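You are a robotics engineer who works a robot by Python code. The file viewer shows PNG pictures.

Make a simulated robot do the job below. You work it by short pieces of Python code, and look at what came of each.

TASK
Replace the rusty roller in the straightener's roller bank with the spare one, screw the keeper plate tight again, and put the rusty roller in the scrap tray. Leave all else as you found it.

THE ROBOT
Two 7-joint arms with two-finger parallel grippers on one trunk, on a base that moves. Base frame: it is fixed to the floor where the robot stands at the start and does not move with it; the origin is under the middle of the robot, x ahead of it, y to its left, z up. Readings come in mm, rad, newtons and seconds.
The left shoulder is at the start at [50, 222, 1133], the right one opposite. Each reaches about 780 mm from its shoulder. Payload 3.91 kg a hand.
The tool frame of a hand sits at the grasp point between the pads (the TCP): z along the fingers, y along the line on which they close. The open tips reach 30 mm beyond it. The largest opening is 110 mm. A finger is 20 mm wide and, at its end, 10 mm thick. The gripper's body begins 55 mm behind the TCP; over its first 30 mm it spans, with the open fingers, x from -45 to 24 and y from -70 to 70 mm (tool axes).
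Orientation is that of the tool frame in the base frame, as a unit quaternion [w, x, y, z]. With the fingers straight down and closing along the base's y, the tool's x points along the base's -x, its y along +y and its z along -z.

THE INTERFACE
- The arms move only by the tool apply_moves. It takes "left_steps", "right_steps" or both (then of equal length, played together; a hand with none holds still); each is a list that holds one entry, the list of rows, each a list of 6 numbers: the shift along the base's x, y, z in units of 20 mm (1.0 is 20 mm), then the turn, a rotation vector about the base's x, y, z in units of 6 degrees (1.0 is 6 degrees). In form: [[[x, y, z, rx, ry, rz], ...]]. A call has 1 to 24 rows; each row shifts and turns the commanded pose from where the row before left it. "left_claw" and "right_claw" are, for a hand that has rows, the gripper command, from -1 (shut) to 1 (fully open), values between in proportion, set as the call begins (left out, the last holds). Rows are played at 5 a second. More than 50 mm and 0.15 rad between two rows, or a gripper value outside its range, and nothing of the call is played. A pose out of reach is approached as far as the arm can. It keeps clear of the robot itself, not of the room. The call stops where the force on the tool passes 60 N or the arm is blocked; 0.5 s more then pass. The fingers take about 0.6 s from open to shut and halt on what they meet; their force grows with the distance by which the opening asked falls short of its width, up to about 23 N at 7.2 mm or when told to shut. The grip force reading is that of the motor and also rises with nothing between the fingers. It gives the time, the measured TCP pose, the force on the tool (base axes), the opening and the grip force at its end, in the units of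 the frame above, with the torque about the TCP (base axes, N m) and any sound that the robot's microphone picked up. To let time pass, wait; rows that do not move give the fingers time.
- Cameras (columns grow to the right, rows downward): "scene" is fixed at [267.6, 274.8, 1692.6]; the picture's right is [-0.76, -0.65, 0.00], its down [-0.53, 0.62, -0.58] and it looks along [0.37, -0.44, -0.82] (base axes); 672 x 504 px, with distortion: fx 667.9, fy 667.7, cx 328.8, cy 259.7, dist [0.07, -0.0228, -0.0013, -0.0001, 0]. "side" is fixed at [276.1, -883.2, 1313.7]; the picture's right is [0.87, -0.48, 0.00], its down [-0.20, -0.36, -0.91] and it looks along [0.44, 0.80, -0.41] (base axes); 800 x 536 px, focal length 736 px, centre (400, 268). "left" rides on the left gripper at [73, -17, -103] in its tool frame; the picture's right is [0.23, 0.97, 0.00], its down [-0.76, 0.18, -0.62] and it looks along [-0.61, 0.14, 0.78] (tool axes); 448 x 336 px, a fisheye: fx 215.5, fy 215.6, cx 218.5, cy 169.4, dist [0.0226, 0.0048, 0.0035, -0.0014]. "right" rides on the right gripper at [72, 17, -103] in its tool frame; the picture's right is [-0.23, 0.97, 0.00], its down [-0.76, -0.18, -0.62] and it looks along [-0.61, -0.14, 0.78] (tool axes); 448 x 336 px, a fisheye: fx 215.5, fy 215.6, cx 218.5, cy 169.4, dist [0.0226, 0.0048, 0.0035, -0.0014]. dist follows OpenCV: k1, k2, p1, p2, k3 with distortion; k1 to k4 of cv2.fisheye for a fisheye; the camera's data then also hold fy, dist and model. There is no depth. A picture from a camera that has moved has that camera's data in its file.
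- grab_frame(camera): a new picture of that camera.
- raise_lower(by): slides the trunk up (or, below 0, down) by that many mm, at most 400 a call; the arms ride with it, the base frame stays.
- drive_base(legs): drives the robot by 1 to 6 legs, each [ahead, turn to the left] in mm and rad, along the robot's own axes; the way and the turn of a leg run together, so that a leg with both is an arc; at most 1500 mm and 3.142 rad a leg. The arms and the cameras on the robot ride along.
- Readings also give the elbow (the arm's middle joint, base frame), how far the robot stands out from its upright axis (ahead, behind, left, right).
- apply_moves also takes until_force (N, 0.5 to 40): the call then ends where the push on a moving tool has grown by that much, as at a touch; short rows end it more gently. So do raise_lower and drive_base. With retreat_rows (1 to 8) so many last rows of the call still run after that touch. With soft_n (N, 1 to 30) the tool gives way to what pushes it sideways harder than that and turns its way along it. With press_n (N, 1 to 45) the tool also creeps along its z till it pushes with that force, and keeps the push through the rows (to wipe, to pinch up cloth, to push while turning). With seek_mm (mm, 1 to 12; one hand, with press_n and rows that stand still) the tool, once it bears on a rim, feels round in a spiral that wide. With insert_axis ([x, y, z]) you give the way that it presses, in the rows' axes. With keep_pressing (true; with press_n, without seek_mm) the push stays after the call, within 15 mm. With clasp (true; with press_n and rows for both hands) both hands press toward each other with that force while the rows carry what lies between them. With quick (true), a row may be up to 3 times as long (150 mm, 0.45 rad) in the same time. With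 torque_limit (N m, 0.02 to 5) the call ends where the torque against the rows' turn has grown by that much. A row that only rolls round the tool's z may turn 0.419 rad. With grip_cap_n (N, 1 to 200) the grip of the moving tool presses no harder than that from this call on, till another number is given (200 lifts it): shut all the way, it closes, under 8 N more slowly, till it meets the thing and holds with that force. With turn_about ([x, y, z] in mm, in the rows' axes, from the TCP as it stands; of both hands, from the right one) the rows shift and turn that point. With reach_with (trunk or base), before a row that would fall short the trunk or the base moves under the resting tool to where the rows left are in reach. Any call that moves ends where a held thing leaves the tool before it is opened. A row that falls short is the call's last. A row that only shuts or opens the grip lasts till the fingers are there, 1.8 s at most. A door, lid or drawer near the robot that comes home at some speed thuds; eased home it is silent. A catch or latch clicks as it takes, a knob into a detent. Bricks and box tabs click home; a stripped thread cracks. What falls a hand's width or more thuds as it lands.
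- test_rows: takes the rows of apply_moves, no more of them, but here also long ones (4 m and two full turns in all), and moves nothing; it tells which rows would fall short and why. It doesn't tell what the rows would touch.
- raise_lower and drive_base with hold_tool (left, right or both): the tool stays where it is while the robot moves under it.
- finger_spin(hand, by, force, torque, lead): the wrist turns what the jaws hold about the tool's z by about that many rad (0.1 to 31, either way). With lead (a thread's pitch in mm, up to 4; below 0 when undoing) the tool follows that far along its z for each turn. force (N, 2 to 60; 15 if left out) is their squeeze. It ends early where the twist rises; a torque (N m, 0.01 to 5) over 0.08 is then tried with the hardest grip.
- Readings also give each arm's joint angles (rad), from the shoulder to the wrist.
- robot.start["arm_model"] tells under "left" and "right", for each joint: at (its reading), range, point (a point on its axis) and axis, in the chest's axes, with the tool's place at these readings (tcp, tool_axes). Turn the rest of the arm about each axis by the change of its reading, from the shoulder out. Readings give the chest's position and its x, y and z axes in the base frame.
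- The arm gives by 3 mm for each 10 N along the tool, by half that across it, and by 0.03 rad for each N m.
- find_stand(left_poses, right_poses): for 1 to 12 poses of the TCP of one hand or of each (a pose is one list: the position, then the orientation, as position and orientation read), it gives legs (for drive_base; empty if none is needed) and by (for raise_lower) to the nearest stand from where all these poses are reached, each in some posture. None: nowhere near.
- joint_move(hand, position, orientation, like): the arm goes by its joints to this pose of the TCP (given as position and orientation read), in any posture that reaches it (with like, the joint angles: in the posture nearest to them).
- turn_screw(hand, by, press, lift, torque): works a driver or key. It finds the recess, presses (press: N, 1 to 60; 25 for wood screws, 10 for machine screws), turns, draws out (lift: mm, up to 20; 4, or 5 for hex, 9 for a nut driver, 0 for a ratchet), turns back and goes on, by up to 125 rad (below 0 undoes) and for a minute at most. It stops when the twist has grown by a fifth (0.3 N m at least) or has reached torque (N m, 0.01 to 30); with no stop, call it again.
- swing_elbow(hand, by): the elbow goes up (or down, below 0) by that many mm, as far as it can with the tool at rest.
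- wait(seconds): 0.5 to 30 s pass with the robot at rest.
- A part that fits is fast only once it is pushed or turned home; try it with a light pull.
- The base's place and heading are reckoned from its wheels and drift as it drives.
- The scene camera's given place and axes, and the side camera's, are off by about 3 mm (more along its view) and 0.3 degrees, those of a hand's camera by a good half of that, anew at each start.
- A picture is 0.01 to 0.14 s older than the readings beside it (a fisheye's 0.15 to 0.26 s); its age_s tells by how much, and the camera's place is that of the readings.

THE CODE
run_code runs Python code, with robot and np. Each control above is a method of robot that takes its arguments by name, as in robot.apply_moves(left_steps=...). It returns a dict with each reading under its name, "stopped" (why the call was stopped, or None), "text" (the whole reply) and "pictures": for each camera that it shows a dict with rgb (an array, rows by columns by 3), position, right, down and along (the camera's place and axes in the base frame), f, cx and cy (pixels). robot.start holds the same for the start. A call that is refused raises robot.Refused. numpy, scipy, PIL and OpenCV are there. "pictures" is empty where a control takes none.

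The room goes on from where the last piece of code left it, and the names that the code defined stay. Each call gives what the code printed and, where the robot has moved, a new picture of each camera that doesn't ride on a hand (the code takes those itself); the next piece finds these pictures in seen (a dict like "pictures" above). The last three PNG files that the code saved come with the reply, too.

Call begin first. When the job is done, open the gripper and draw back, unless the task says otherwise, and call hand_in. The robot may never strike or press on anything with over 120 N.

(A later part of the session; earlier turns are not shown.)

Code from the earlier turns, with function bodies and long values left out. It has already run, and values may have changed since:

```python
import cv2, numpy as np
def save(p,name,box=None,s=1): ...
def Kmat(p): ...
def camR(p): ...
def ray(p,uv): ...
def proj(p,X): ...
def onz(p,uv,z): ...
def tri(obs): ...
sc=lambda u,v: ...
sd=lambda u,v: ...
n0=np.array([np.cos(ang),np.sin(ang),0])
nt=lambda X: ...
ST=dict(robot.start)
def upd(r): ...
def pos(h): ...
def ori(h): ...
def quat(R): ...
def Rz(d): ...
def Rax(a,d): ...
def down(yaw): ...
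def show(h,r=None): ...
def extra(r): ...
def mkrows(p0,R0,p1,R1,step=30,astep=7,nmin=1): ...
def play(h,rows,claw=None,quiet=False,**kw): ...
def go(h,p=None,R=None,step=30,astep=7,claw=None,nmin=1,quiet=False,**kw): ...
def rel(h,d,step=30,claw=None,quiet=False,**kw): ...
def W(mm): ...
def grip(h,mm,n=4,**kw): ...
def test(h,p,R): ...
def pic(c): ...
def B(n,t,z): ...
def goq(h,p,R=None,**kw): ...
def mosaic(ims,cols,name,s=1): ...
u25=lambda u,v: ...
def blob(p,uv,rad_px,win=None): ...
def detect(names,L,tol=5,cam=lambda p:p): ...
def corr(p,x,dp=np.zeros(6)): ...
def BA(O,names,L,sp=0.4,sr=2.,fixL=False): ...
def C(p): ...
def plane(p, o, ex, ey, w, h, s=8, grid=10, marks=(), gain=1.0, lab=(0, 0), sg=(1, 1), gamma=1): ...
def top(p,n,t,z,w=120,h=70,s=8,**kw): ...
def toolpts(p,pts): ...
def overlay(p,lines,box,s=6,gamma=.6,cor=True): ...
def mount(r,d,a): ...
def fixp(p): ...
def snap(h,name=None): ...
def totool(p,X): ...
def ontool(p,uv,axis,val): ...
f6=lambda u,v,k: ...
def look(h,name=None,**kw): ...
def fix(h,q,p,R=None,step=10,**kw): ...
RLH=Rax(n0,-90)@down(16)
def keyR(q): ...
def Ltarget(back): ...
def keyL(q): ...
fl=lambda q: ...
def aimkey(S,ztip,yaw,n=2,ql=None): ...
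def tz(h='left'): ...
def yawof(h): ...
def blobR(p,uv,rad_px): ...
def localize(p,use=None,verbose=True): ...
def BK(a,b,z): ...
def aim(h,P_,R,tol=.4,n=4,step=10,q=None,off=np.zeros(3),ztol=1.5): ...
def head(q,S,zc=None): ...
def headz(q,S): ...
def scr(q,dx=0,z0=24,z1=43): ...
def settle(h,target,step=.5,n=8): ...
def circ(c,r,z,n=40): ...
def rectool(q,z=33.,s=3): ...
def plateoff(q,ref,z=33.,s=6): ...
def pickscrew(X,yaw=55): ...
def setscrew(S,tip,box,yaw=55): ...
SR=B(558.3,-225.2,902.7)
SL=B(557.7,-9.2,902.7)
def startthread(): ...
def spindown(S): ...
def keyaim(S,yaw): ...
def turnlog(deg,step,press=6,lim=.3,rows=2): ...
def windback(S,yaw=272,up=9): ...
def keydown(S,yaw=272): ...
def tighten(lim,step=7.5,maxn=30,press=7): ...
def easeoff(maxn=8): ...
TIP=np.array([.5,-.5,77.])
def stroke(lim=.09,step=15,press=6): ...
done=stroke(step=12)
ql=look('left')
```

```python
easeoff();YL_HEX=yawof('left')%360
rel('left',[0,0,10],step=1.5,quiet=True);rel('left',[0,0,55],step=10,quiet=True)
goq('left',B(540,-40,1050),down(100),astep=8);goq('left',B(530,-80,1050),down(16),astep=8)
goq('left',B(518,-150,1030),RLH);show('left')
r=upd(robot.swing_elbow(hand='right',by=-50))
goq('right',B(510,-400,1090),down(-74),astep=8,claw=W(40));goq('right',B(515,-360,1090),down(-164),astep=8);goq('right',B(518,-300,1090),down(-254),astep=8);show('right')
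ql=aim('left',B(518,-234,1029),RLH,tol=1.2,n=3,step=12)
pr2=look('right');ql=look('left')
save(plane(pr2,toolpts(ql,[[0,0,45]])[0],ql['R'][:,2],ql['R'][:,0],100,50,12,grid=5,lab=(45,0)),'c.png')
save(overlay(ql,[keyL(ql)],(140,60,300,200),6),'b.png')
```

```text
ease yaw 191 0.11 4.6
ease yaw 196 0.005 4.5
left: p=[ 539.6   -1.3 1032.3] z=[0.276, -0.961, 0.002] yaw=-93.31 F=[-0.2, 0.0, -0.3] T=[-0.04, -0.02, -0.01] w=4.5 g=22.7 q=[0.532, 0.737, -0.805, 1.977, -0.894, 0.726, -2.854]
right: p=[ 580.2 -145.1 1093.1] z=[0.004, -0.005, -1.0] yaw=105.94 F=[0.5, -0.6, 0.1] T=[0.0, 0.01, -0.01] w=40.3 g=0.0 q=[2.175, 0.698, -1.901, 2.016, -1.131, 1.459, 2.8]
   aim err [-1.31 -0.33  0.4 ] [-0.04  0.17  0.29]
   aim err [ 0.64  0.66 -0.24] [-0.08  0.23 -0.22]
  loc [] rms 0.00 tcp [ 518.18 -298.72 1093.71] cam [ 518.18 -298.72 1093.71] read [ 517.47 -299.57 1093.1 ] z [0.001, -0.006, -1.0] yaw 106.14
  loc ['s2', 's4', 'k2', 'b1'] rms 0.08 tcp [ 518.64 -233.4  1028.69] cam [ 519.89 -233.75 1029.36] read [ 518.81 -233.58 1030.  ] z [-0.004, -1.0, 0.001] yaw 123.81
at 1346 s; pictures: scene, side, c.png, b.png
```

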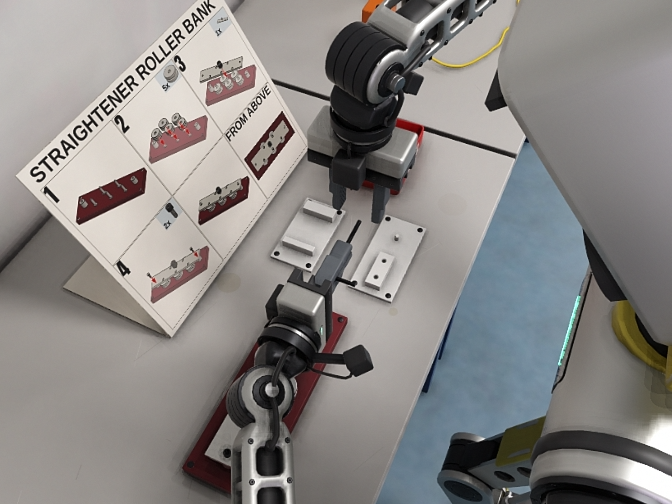

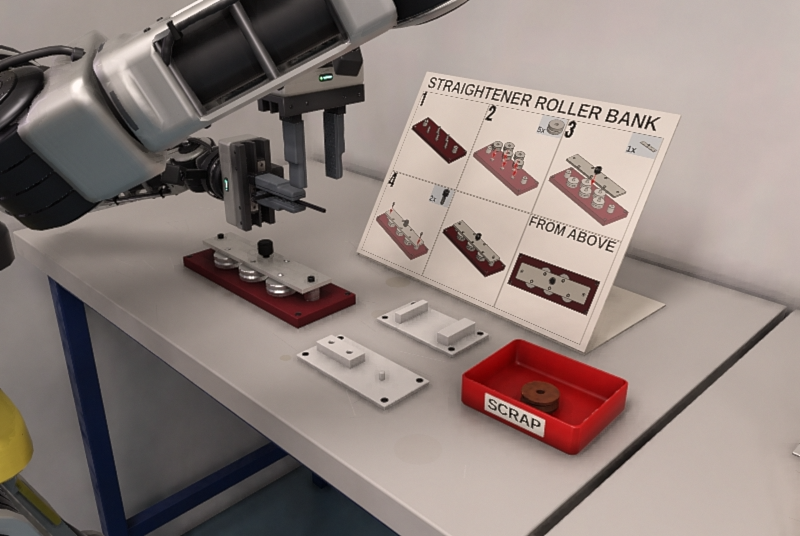

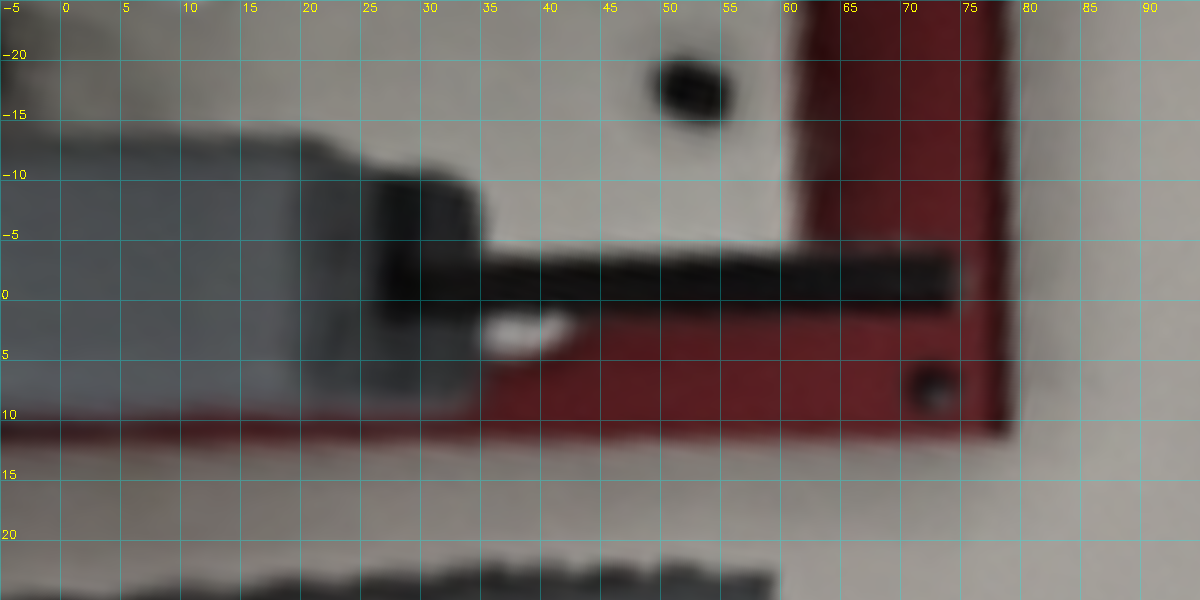

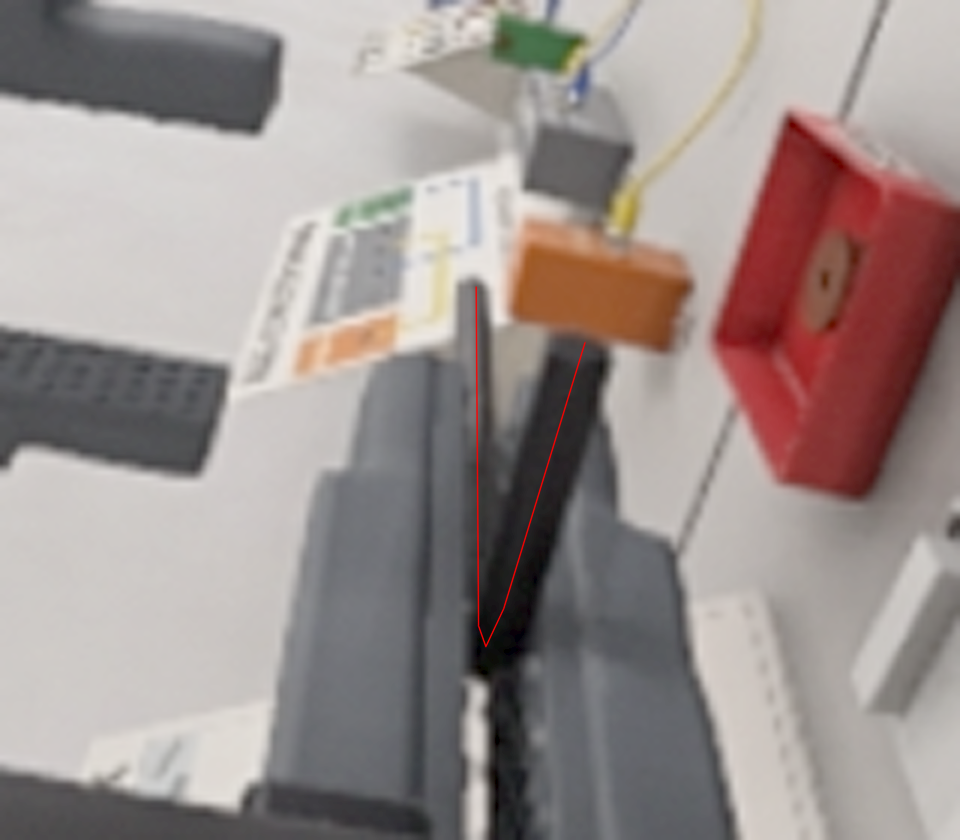

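```python
def rtake(ql,xk,tilt=0.):
    RL=ql['R'];Rt=np.c_[RL[:,2],RL[:,0],RL[:,1]]
    Rt=Rax(RL[:,1],tilt)@Rt
    T=toolpts(ql,[[xk,-20.8,47]])[0]
    goq('right',T+[0,0,35],Rt,claw=W(24));q=look('right')
    r=fix('right',q,T,Rt,step=4,until_force=4)
    q=aim('right',T,Rt,tol=.6,n=4,ztol=1.2);q=look('right')
    print('right tcp in left',totool(ql,q['tcp']));return q
pr=rtake(ql,0.,-.4)
save(overlay(pr,[keyR(pr)],(170,60,280,190),7),'a.png');save(overlay(look('left'),[],(140,60,300,200),6),'b.png')
```

```text
loc ['s2', 's4', 'b1'] rms 0.11 tcp [ 517.89 -279.43 1083.25] cam [ 518.31 -280.55 1082.84] read [ 519.07 -279.84 1084.  ] z [-0.003, 0.003, -1.0] yaw 106.13
   aim err [-0.22 -0.64 -0.79] [ 0.04  0.33 -0.05]
   aim err [0.54 0.13 0.86] [-0.27 -0.26 -0.02]
  loc ['s2', 's4', 'k2', 'k4', 'b1', 'b2'] rms 0.04 tcp [ 519.1  -280.22 1050.36] cam [ 519.44 -280.54 1050.26] read [ 520.34 -280.11 1049.9 ] z [0.0, -0.006, -1.0] yaw 106.16
right tcp in left [ -0.55 -21.61  46.85]
  loc ['s2', 's4', 'k2', 'b1'] rms 0.08 tcp [ 518.78 -233.51 1028.41] cam [ 519.96 -233.87 1029.15] read [ 518.88 -233.7  1029.8 ] z [-0.004, -1.0, 0.001] yaw 123.01
at 1354 s; pictures: scene, side, a.png, b.png
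```

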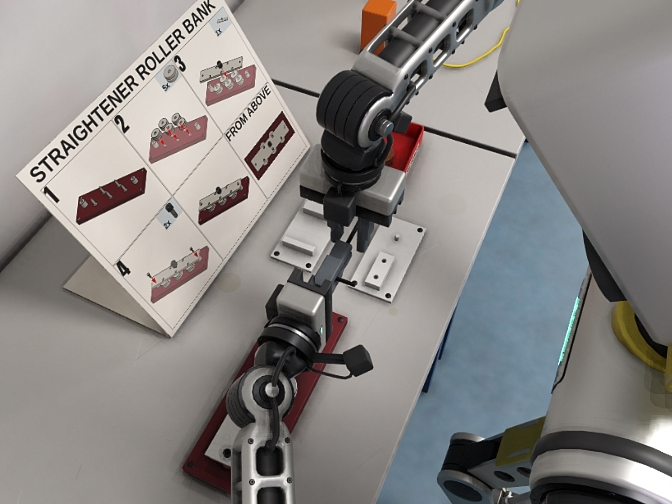

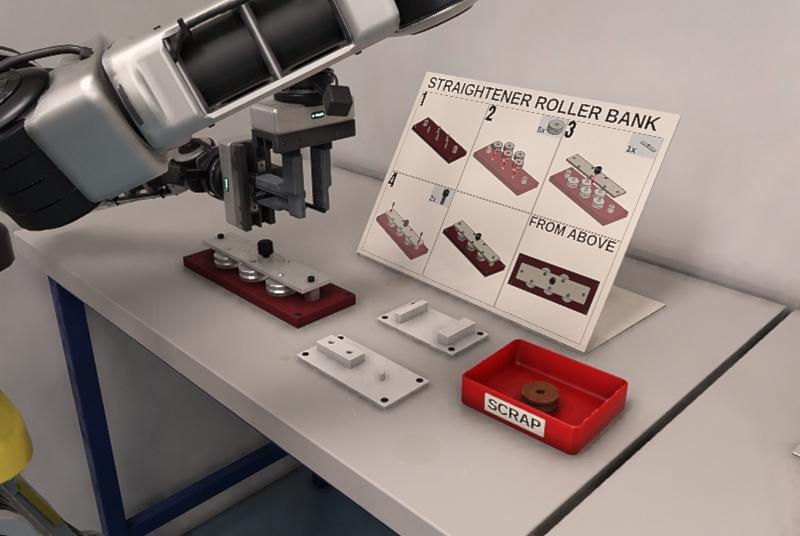

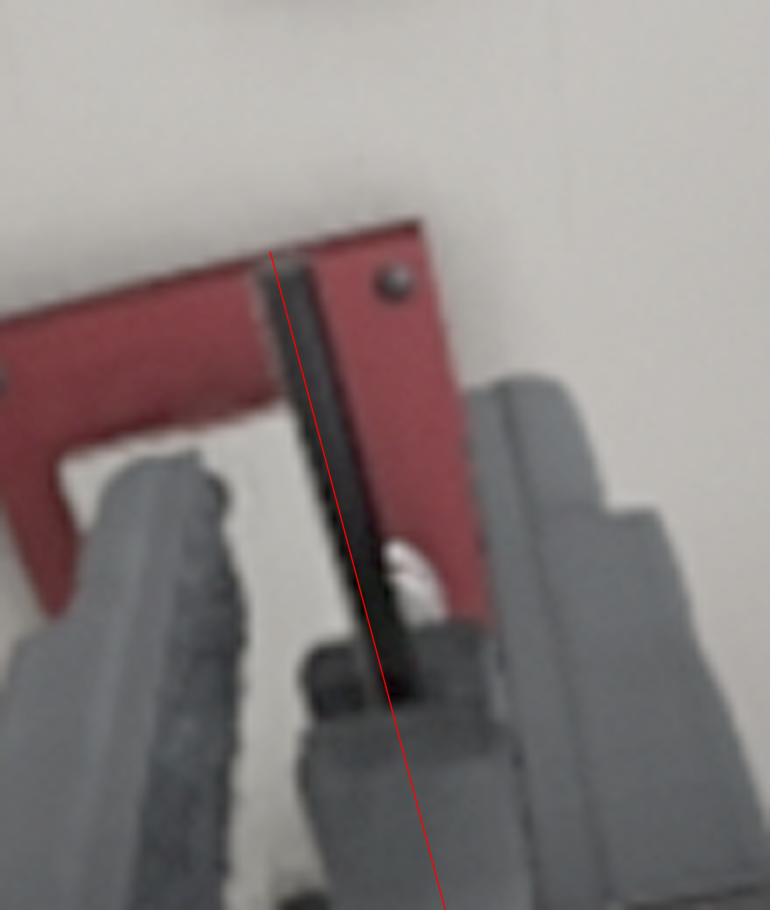

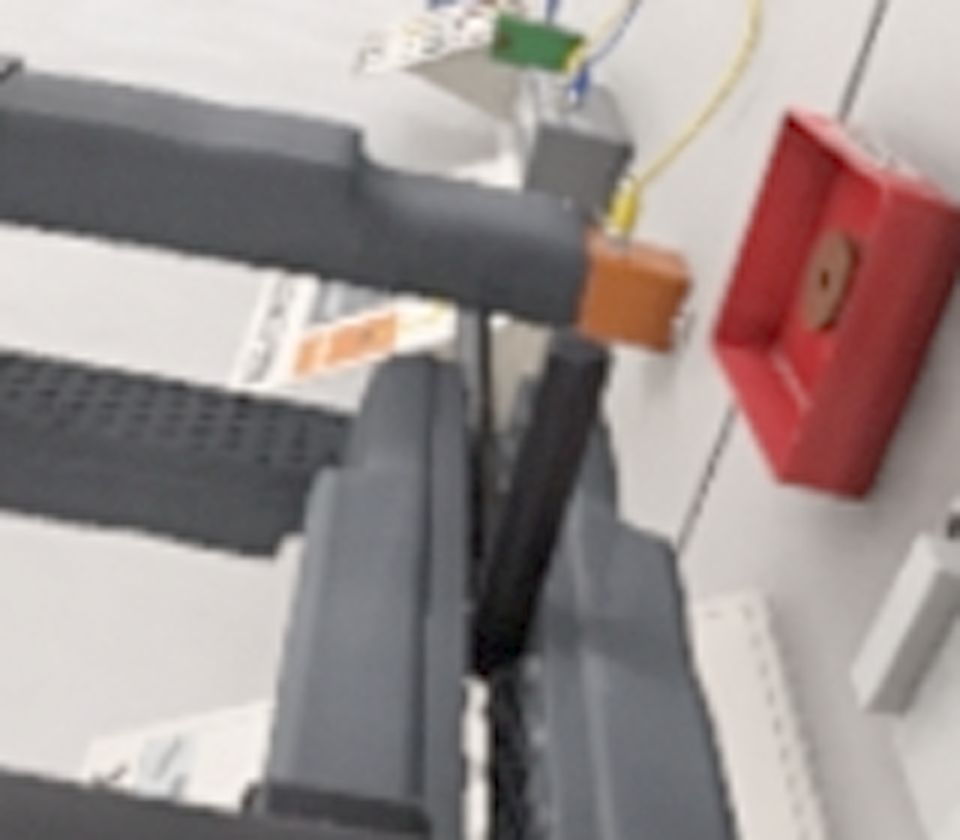

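```python
rel('right',-.6*n0+np.array([0,0,-.5]),quiet=True)
grip('right',10,n=3,quiet=True);play('right',[[0.]*6]*5,-1,grip_cap_n=200,quiet=True);upd(robot.wait(seconds=.6));show('right');show('left')
assert 3.5<ST['right_width']<6 and ST['right_grasp_force']>20
grip('left',16,n=4,quiet=True)
pr=look('right');ql=look('left')
Rr_=pr['R'];RLt=np.c_[Rr_[:,1],Rr_[:,2],Rr_[:,0]]
T=toolpts(pr,[[-47,7.2,21.0]])[0]
ql=aim('left',T,RLt,tol=.5,n=6,step=3,ztol=.8,q=ql);pr=look('right')
print('key line in left',totool(ql,toolpts(pr,[[29.5,0,21],[-50,0,21]])))
save(overlay(ql,[],(140,60,300,200),6),'b.png')
save(plane(pr,toolpts(ql,[[0,0,45]])[0],ql['R'][:,2],ql['R'][:,0],100,50,12,grid=5,lab=(45,0),gamma=.7),'c.png')
```

```text
right: p=[ 576.3 -127.2 1050.7] z=[0.003, -0.002, -1.0] yaw=106.51 F=[-0.3, 0.6, -0.8] T=[0.01, 0.0, 0.19] w=4.6 g=22.6 q=[2.107, 0.632, -1.96, 2.037, -1.21, 1.346, 2.854]
left: p=[ 562.9  -81.7 1029.7] z=[0.272, -0.962, 0.004] yaw=154.19 F=[0.1, -1.1, -0.8] T=[0.04, 0.01, -0.16] w=4.5 g=22.9 q=[0.679, 0.538, -1.007, 1.915, -1.079, 0.555, -2.702]
  loc ['s2', 's4', 'k2', 'k4', 'b1', 'b2'] rms 0.08 tcp [ 517.85 -280.97 1049.38] cam [ 517.5  -280.83 1049.89] read [ 519.02 -281.08 1050.7 ] z [0.002, -0.005, -1.0] yaw 106.19
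  loc ['s2', 's4', 'k2', 'b1'] rms 0.05 tcp [ 518.4  -233.34 1028.44] cam [ 519.69 -233.83 1029.09] read [ 518.59 -233.62 1029.7 ] z [-0.002, -1.0, 0.001] yaw 119.14
   aim err [ 0.14 -0.29  0.17] [-0.09 -0.38  0.16]
  loc ['s2', 's4', 'k2', 'k4', 'b1', 'b2'] rms 0.07 tcp [ 517.89 -281.01 1049.33] cam [ 517.5  -280.82 1049.9 ] read [ 519.09 -281.2  1050.7 ] z [0.002, -0.005, -1.0] yaw 106.18
key line in left [[-6.88  0.39 76.26]
 [-7.12  0.26 -3.24]]
at 1361 s; pictures: scene, side, b.png, c.png
```

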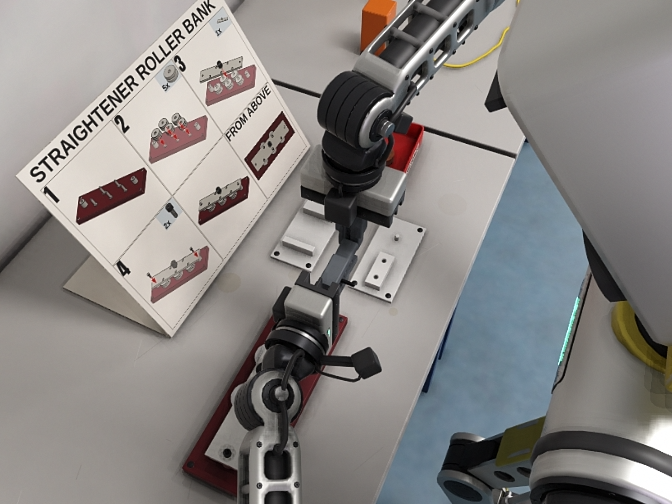

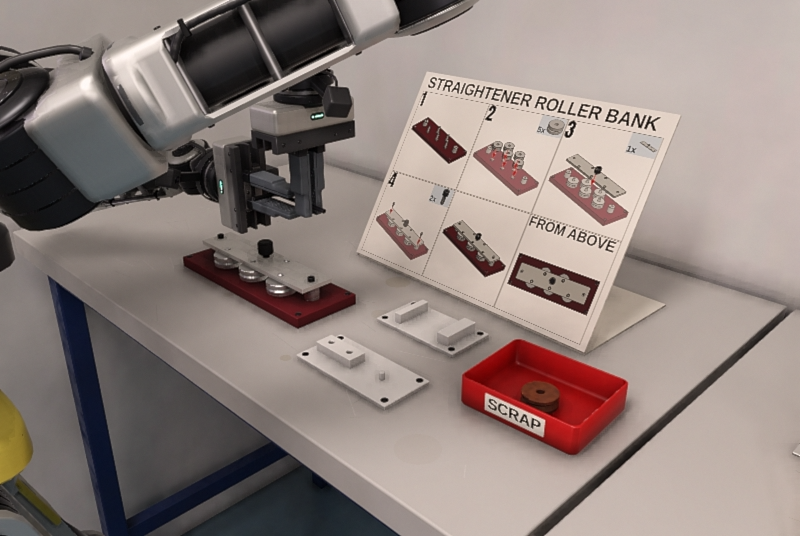

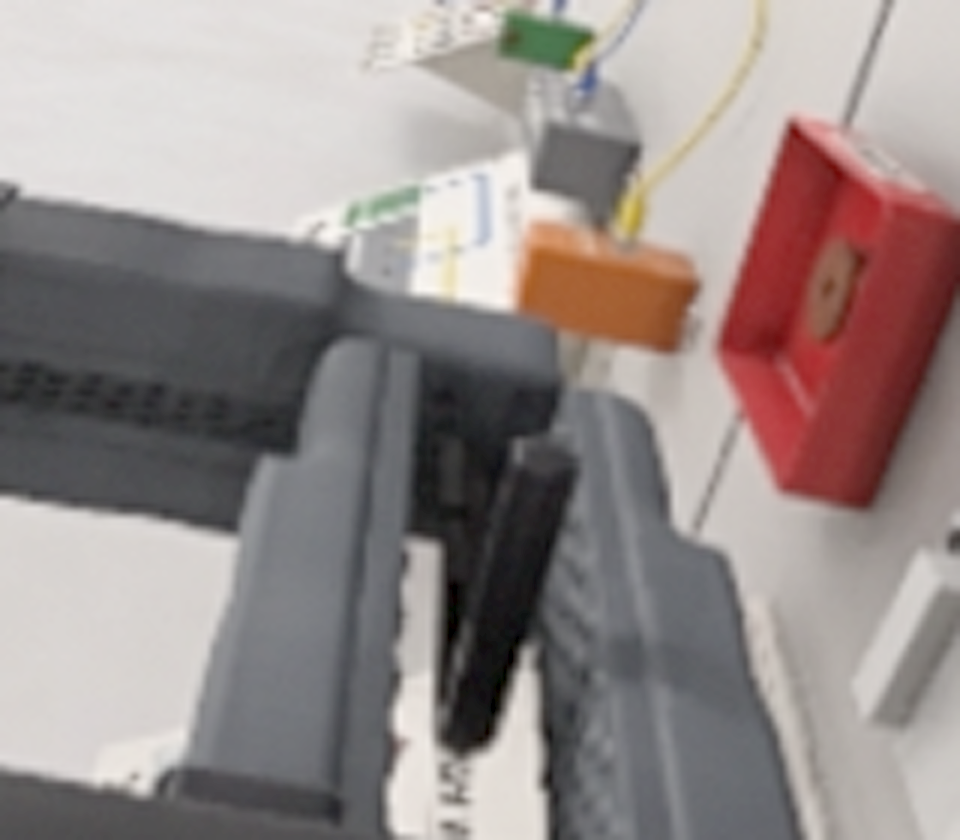

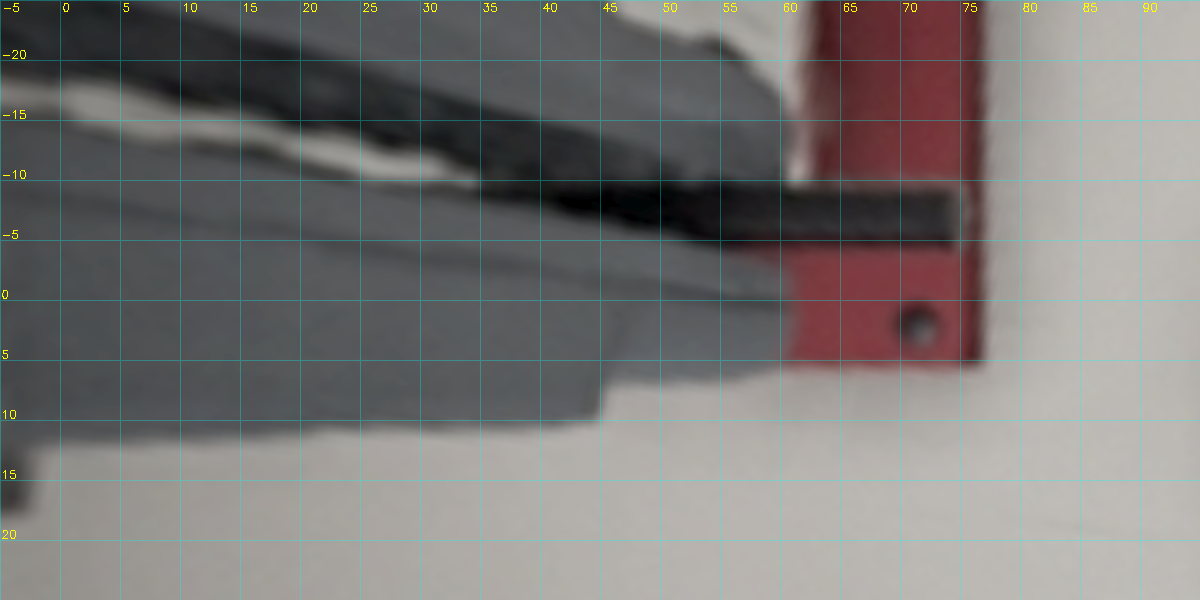

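```python
grip('left',9,n=2,quiet=True);play('left',[[0.]*6]*5,-1,grip_cap_n=200,quiet=True);upd(robot.wait(seconds=.6));show('right');show('left')
assert 3.5<ST['left_width']<6 and ST['left_grasp_force']>20
grip('right',60,n=4,quiet=True)
pr=look('right');ql=look('left')
a=plane(pr,toolpts(ql,[[0,0,45]])[0],ql['R'][:,2],ql['R'][:,0],100,50,12,grid=5,lab=(45,0),gamma=.7)
rel('right',[0,0,35],step=10,quiet=True);pr=look('right')
b=plane(pr,toolpts(ql,[[0,0,45]])[0],ql['R'][:,2],ql['R'][:,0],100,50,12,grid=5,lab=(45,0),gamma=.7)
mosaic([a,b],1,'a.png')
def keyL(q): return toolpts(q,np.array([[0,0,77.2],[0,0,-5.6],[2.7,0,-12.1],[9,0,-14.8],[34,0,-14.8]])+[-7,0,-1])
save(overlay(look('left'),[keyL(ql)],(140,60,300,200),6),'b.png')
```

```text
right: p=[ 576.4 -127.2 1050.7] z=[0.004, -0.005, -1.0] yaw=106.17 F=[1.2, -0.1, 0.6] T=[-0.03, 0.03, 0.02] w=4.6 g=22.9 q=[2.107, 0.63, -1.96, 2.035, -1.208, 1.346, 2.859]
left: p=[ 557.7  -85.2 1029.2] z=[0.284, -0.959, 0.006] yaw=-104.94 F=[0.2, -0.3, -0.8] T=[0.01, 0.0, 0.0] w=4.6 g=23.0 q=[0.668, 0.548, -1.018, 1.946, -1.103, 0.524, -2.695]
  loc ['s2', 's4', 'k2', 'k4', 'b1', 'b2'] rms 0.07 tcp [ 517.81 -280.99 1049.39] cam [ 517.44 -280.85 1049.97] read [ 519.   -281.18 1050.7 ] z [0.001, -0.005, -1.0] yaw 106.19
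  loc ['s2', 's4', 'k2', 'b1'] rms 0.10 tcp [ 510.83 -234.31 1028.27] cam [ 511.98 -235.6  1029.84] read [ 512.6  -235.65 1029.3 ] z [0.006, -1.0, 0.006] yaw -110.05
  loc ['s2', 's4', 'b1'] rms 0.04 tcp [ 518.89 -280.89 1084.76] cam [ 519.09 -281.27 1084.64] read [ 519.16 -280.6  1084.  ] z [-0.001, -0.005, -1.0] yaw 106.07
  loc ['s2', 's4', 'k2', 'b1'] rms 0.10 tcp [ 510.84 -234.31 1028.27] cam [ 511.99 -235.6  1029.94] read [ 512.6  -235.65 1029.3 ] z [0.006, -1.0, 0.006] yaw -110.23
at 1368 s; pictures: scene, side, a.png, b.png
```

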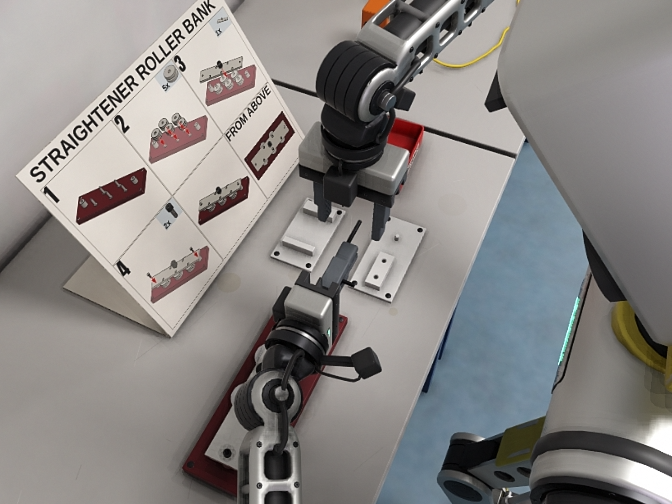

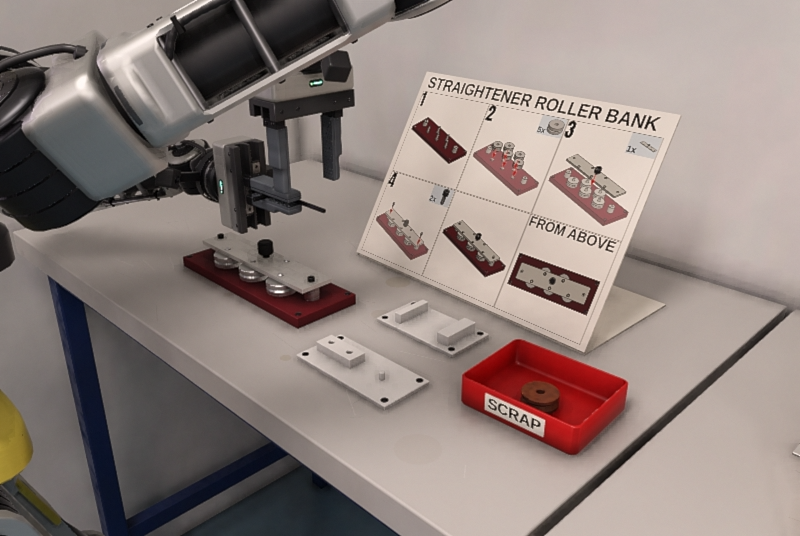

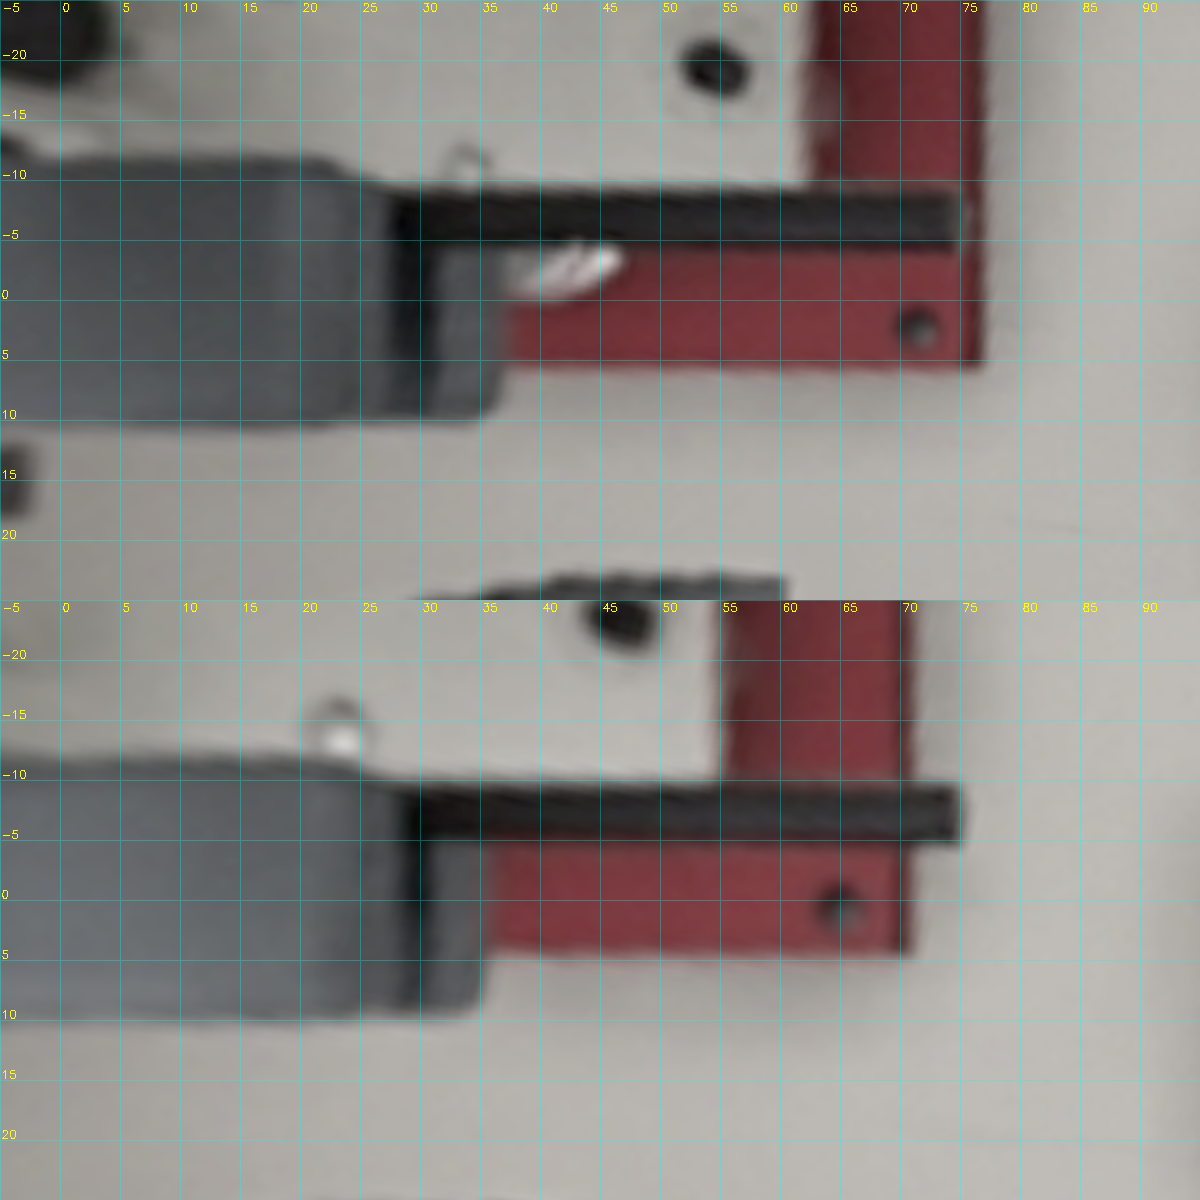

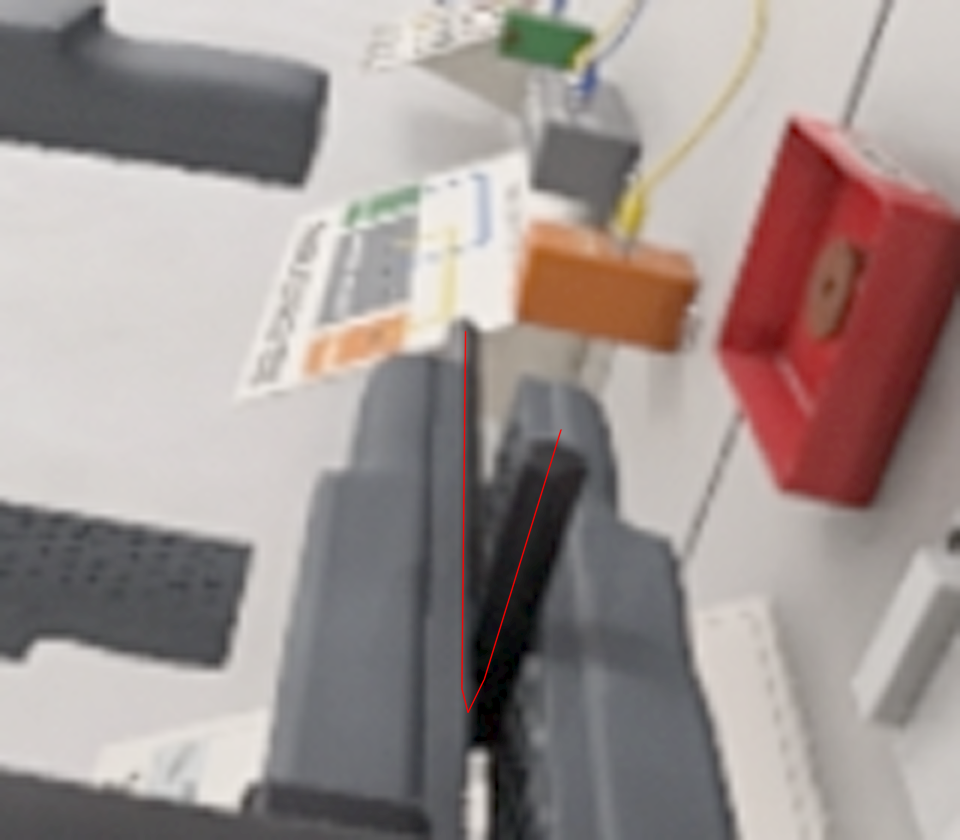

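```python
TIP=np.array([-6.8,-.3,75.3])
goq('right',B(500,-440,1085),down(-200));goq('right',B(480,-480,1060),down(-74),astep=8);show('right')
goq('left',B(540,-150,1050),down(16));goq('left',B(557,-200,1040),down(130),astep=8);goq('left',np.r_[SR[:2],1020],down(248),astep=8)
def kturn(deg,nrows=2,still=2,press=7):
    o=ori('left')@TIP;o[2]=0;rows=[]
    for i in range(nrows):
        o2=Rz(deg/nrows)@o;rows.append([*map(float,(o-o2)/20),0,0,deg/nrows/6]);o=o2
    kw={'press_n':press} if press else {}
    return play('left',rows+[[0.]*6]*still,quiet=True,**kw)
def ktorque(n=2):
    Ts=[]
    for k in range(n+1):
        if k: upd(robot.wait(seconds=.5))
        o=ori('left')@TIP/1000;Ts.append(ST['left_ft_torque'][2]-np.cross(o,ST['left_ft_force'])[2])
    return np.mean(Ts)
def kseat(S,yaw):
    ql=aim('left',np.r_[S[:2],925],down(yaw),off=TIP,tol=1,n=3)
    ql=aim('left',np.r_[S[:2],910],down(yaw),off=TIP,tol=.5,n=7,step=4,q=ql)
    r=rel('left',[0,0,-12],step=.7,until_force=3,quiet=True)
    play('left',[[0.]*6]*4,press_n=6,quiet=True);ql=look('left');print('tip',nt(toolpts(ql,[TIP])[0]),ST['left_ft_force']);return ql
def kfinal(lim,maxn=24,step=6):
    for i in range(maxn):
        if ST['left_joint angles'][6]<-2.7: print('wrist at end');break
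        r=kturn(-step);T=ktorque()
        print('yaw %.0f'%(yawof('left')%360),'z',pos('left')[2],ST['left_ft_force'],'T %.3f'%T,ST['left_width'])
        if any(k in r['text'] for k in('sound','crack','click')): extra(r);break
        if T>lim or ST['left_width']>5.9 or r.get('stopped'): break
ql=kseat(SR,248)
save(overlay(ql,[keyL(ql),[SR]],(180,70,260,170),8),'a.png')
```

```text
right: p=[ 593.5 -328.5 1060.3] z=[0.004, 0.005, -1.0] yaw=-74.06 F=[0.1, -0.2, -0.4] T=[0.02, -0.02, 0.01] w=59.8 g=0.0 q=[2.077, 1.384, -1.841, 2.196, -1.363, 1.696, -0.747]
   aim err [-1.06  1.75  1.35] [ 0.2   0.08 -0.1 ]
   aim err [-0.01 -0.93 -0.28] [-0.23 -0.11 -0.14]
   aim err [ 0.14 -0.52 -0.53] [0.02 0.07 0.09]
   aim err [-0.44  1.3   1.62] [-0.02  0.06  0.17]
   aim err [ 0.37 -0.66 -0.67] [0.   0.03 0.15]
   aim err [-0.23  0.3   0.33] [-0.05  0.02 -0.32]
left: p=[601.5 -56.  978.4] z=[0.0, 0.0, -1.0] yaw=-112.17 F=[0.0, -0.7, 0.1] T=[-0.03, -0.04, 0.02] w=4.6 g=22.4 q=[1.859, 0.007, -1.95, 1.475, -1.229, 1.241, 2.244] STOPPED: stopped in row 14 (left hand): the force on the tool changed by as much as was asked; the commanded pose now lies on the row's line, as far along as the tool got
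  loc ['k2', 'k4', 'b2'] rms 0.09 tcp [ 563.19 -220.19  977.7 ] cam [ 562.92 -221.61  977.91] read [ 562.71 -219.44  978.3 ] z [0.001, -0.004, -1.0] yaw -112.32
tip [ 558.81 -225.67  902.42] [1.0, -0.7, 5.5]
at 1396 s; pictures: scene, side, a.png
```

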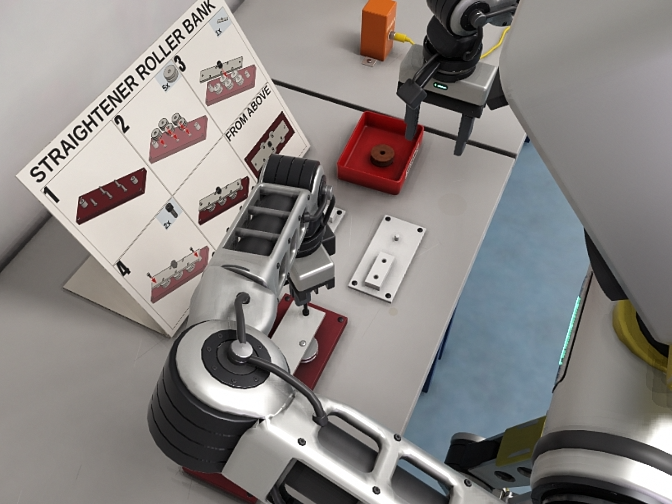

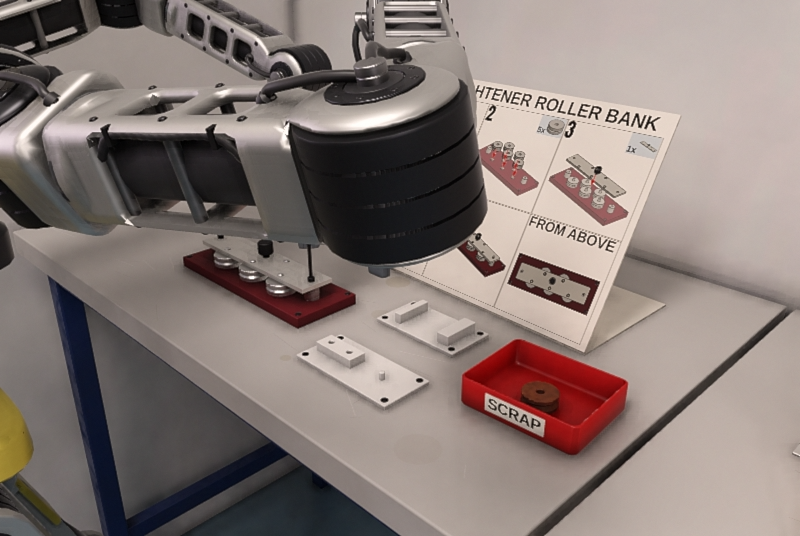

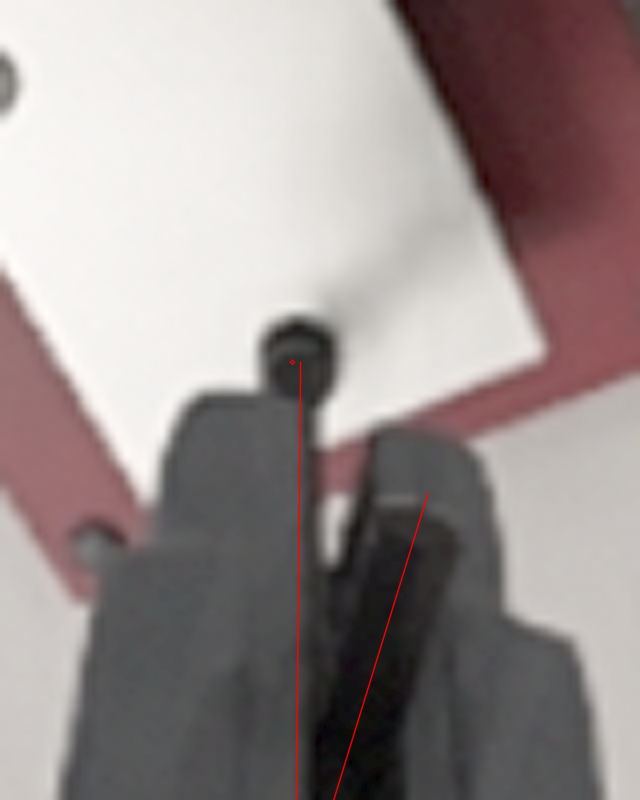

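```python
kfinal(.305,maxn=14)
ql=look('left');save(overlay(ql,[keyL(ql),[SR]],(180,70,260,170),8),'a.png')
```

```text
yaw 242 z 978.5 [0.4, 1.1, 6.8] T 0.012 4.6
yaw 236 z 977.8 [1.5, 0.2, 7.5] T 0.237 4.9
yaw 230 z 976.9 [1.3, 1.5, 6.7] T 0.246 4.9
yaw 225 z 976.9 [2.7, -0.8, 5.6] T 0.273 5.0
yaw 219 z 977.6 [1.3, 1.4, 7.5] T 0.269 5.0
yaw 212 z 977.2 [1.0, 1.5, 6.5] T 0.271 4.9
yaw 207 z 978.2 [0.7, 1.5, 8.5] T 0.317 4.9
  loc ['s4', 'k2', 'k4', 'b2'] rms 0.08 tcp [ 565.68 -224.62  978.3 ] cam [ 566.11 -224.34  978.62] read [ 566.95 -223.88  978.1 ] z [0.003, -0.001, -1.0] yaw -153.26
at 1411 s; pictures: scene, side, a.png
```

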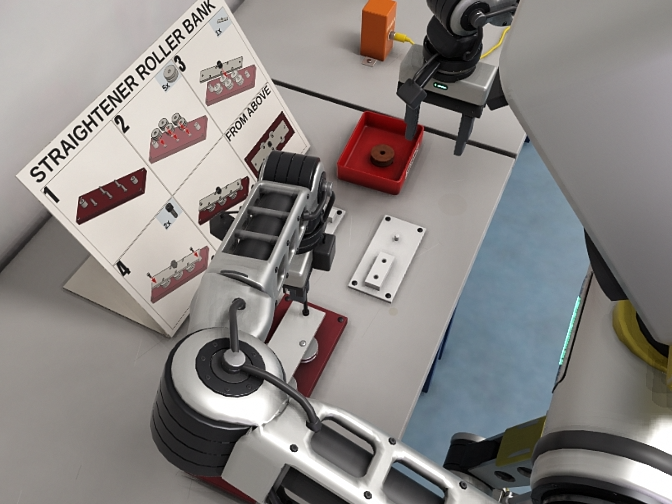

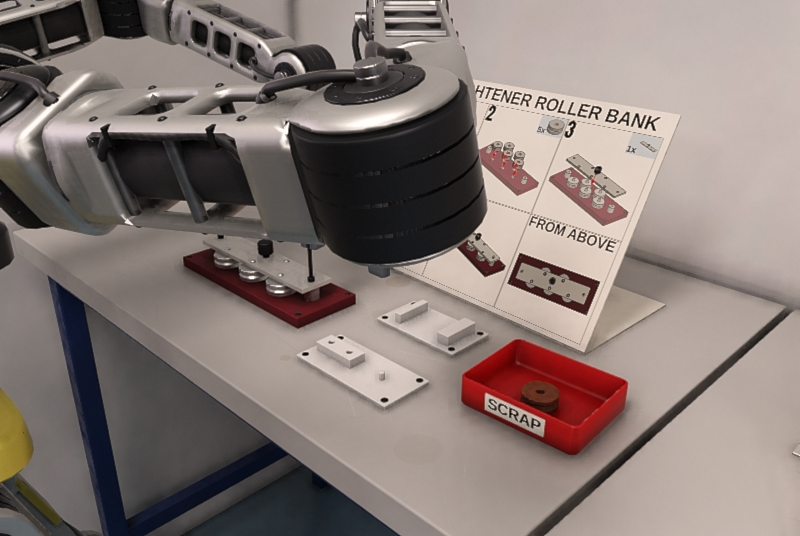

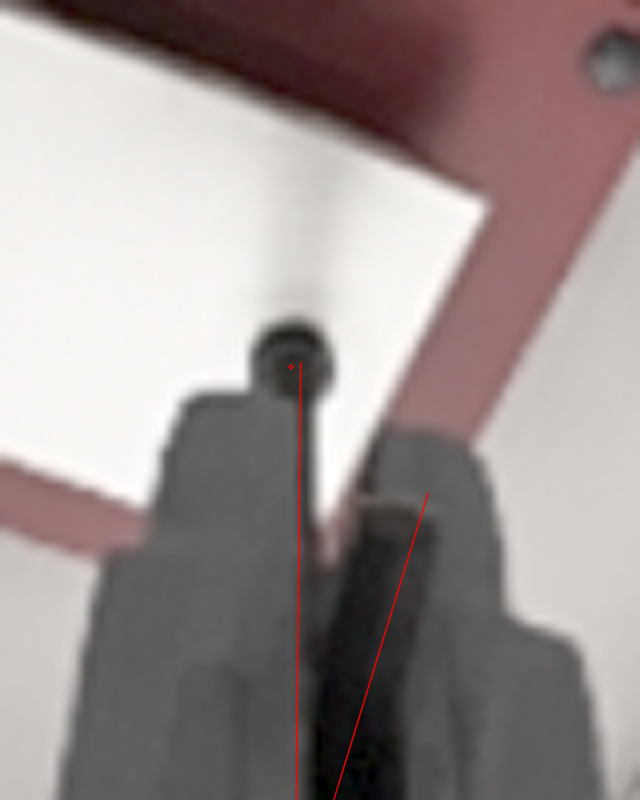

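```python
print(nt(pos('left')),yawof('left') if True else '')
```

```text
[ 566.95 -223.88  978.1 ] -153.28960003587258
at 1411 s; pictures: none, as the robot has not moved
```

```python
print(ktorque(),ST['left_ft_force'])
for i in range(5):
    kturn(+3,press=0);T=ktorque();print('yaw %.0f'%(yawof('left')%360),'T %.3f'%T,ST['left_ft_force'],ST['left_width'])
    if T<0.04: break
```

```text
0.29122109371276395 [1.5, 1.2, 8.5]
yaw 209 T 0.044 [1.1, 0.4, 6.2] 4.7
yaw 212 T -0.012 [0.9, -0.8, 8.6] 4.7
at 1416 s; pictures: scene, side
```

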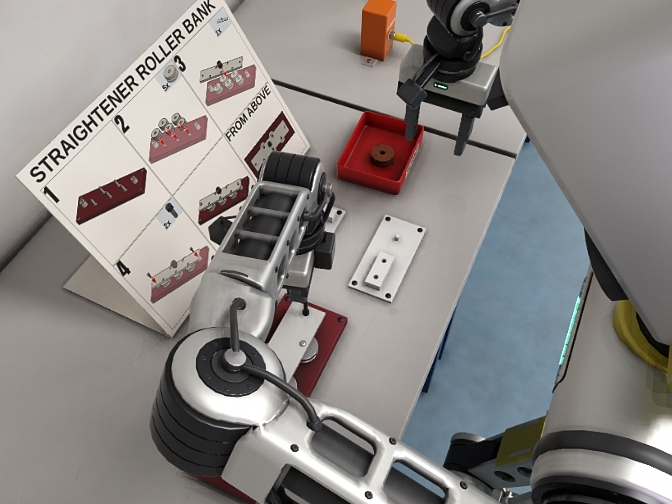

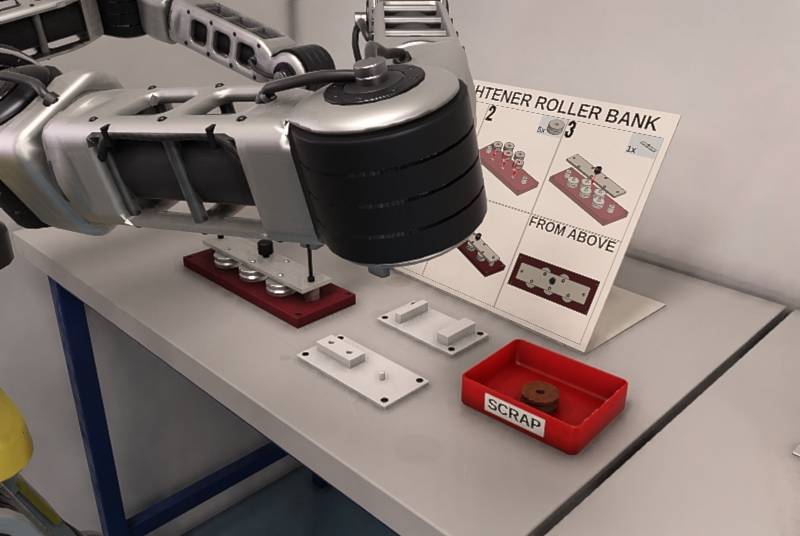

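```python
r=rel('left',[0,0,10],step=1.5);print(ST['left_ft_force'],ST['left_width'])
r=rel('left',[0,0,35],step=10)
q=look('left');print('tip',nt(toolpts(q,[TIP])[0]));save(q,'a.png',None,2) if False else None
from PIL import Image
Image.fromarray(q['rgb']).resize((896,672)).save('a.png')
```

```text
>> left joints allow a turn about the tool's z of: [4.538, -1.396]
left: p=[604.6 -59.5 984.8] z=[0.002, 0.001, -1.0] yaw=-148.20 F=[-0.1, 0.9, -0.1] T=[0.02, -0.02, 0.0] w=4.7 g=22.8 q=[1.824, 0.014, -1.885, 1.461, -1.276, 1.302, 1.63]
[-0.1, 0.9, -0.1] 4.7
   >> left joints allow a turn about the tool's z of: [4.538, -1.745]
left: p=[ 603.1  -58.3 1019.5] z=[0.002, 0.001, -1.0] yaw=-148.20 F=[0.1, 0.5, -0.7] T=[0.0, -0.01, 0.02] w=4.7 g=23.3 q=[1.876, 0.024, -1.84, 1.454, -1.23, 1.363, 1.616]
  loc ['s4', 'k2', 'k4', 'b2'] rms 0.08 tcp [ 564.84 -223.49 1019.95] cam [ 565.29 -223.09 1019.95] read [ 565.61 -223.49 1020.  ] z [0.001, 0.003, -1.0] yaw -148.24
tip [ 558.26 -224.79  944.64]
at 1419 s; pictures: scene, side, a.png
```

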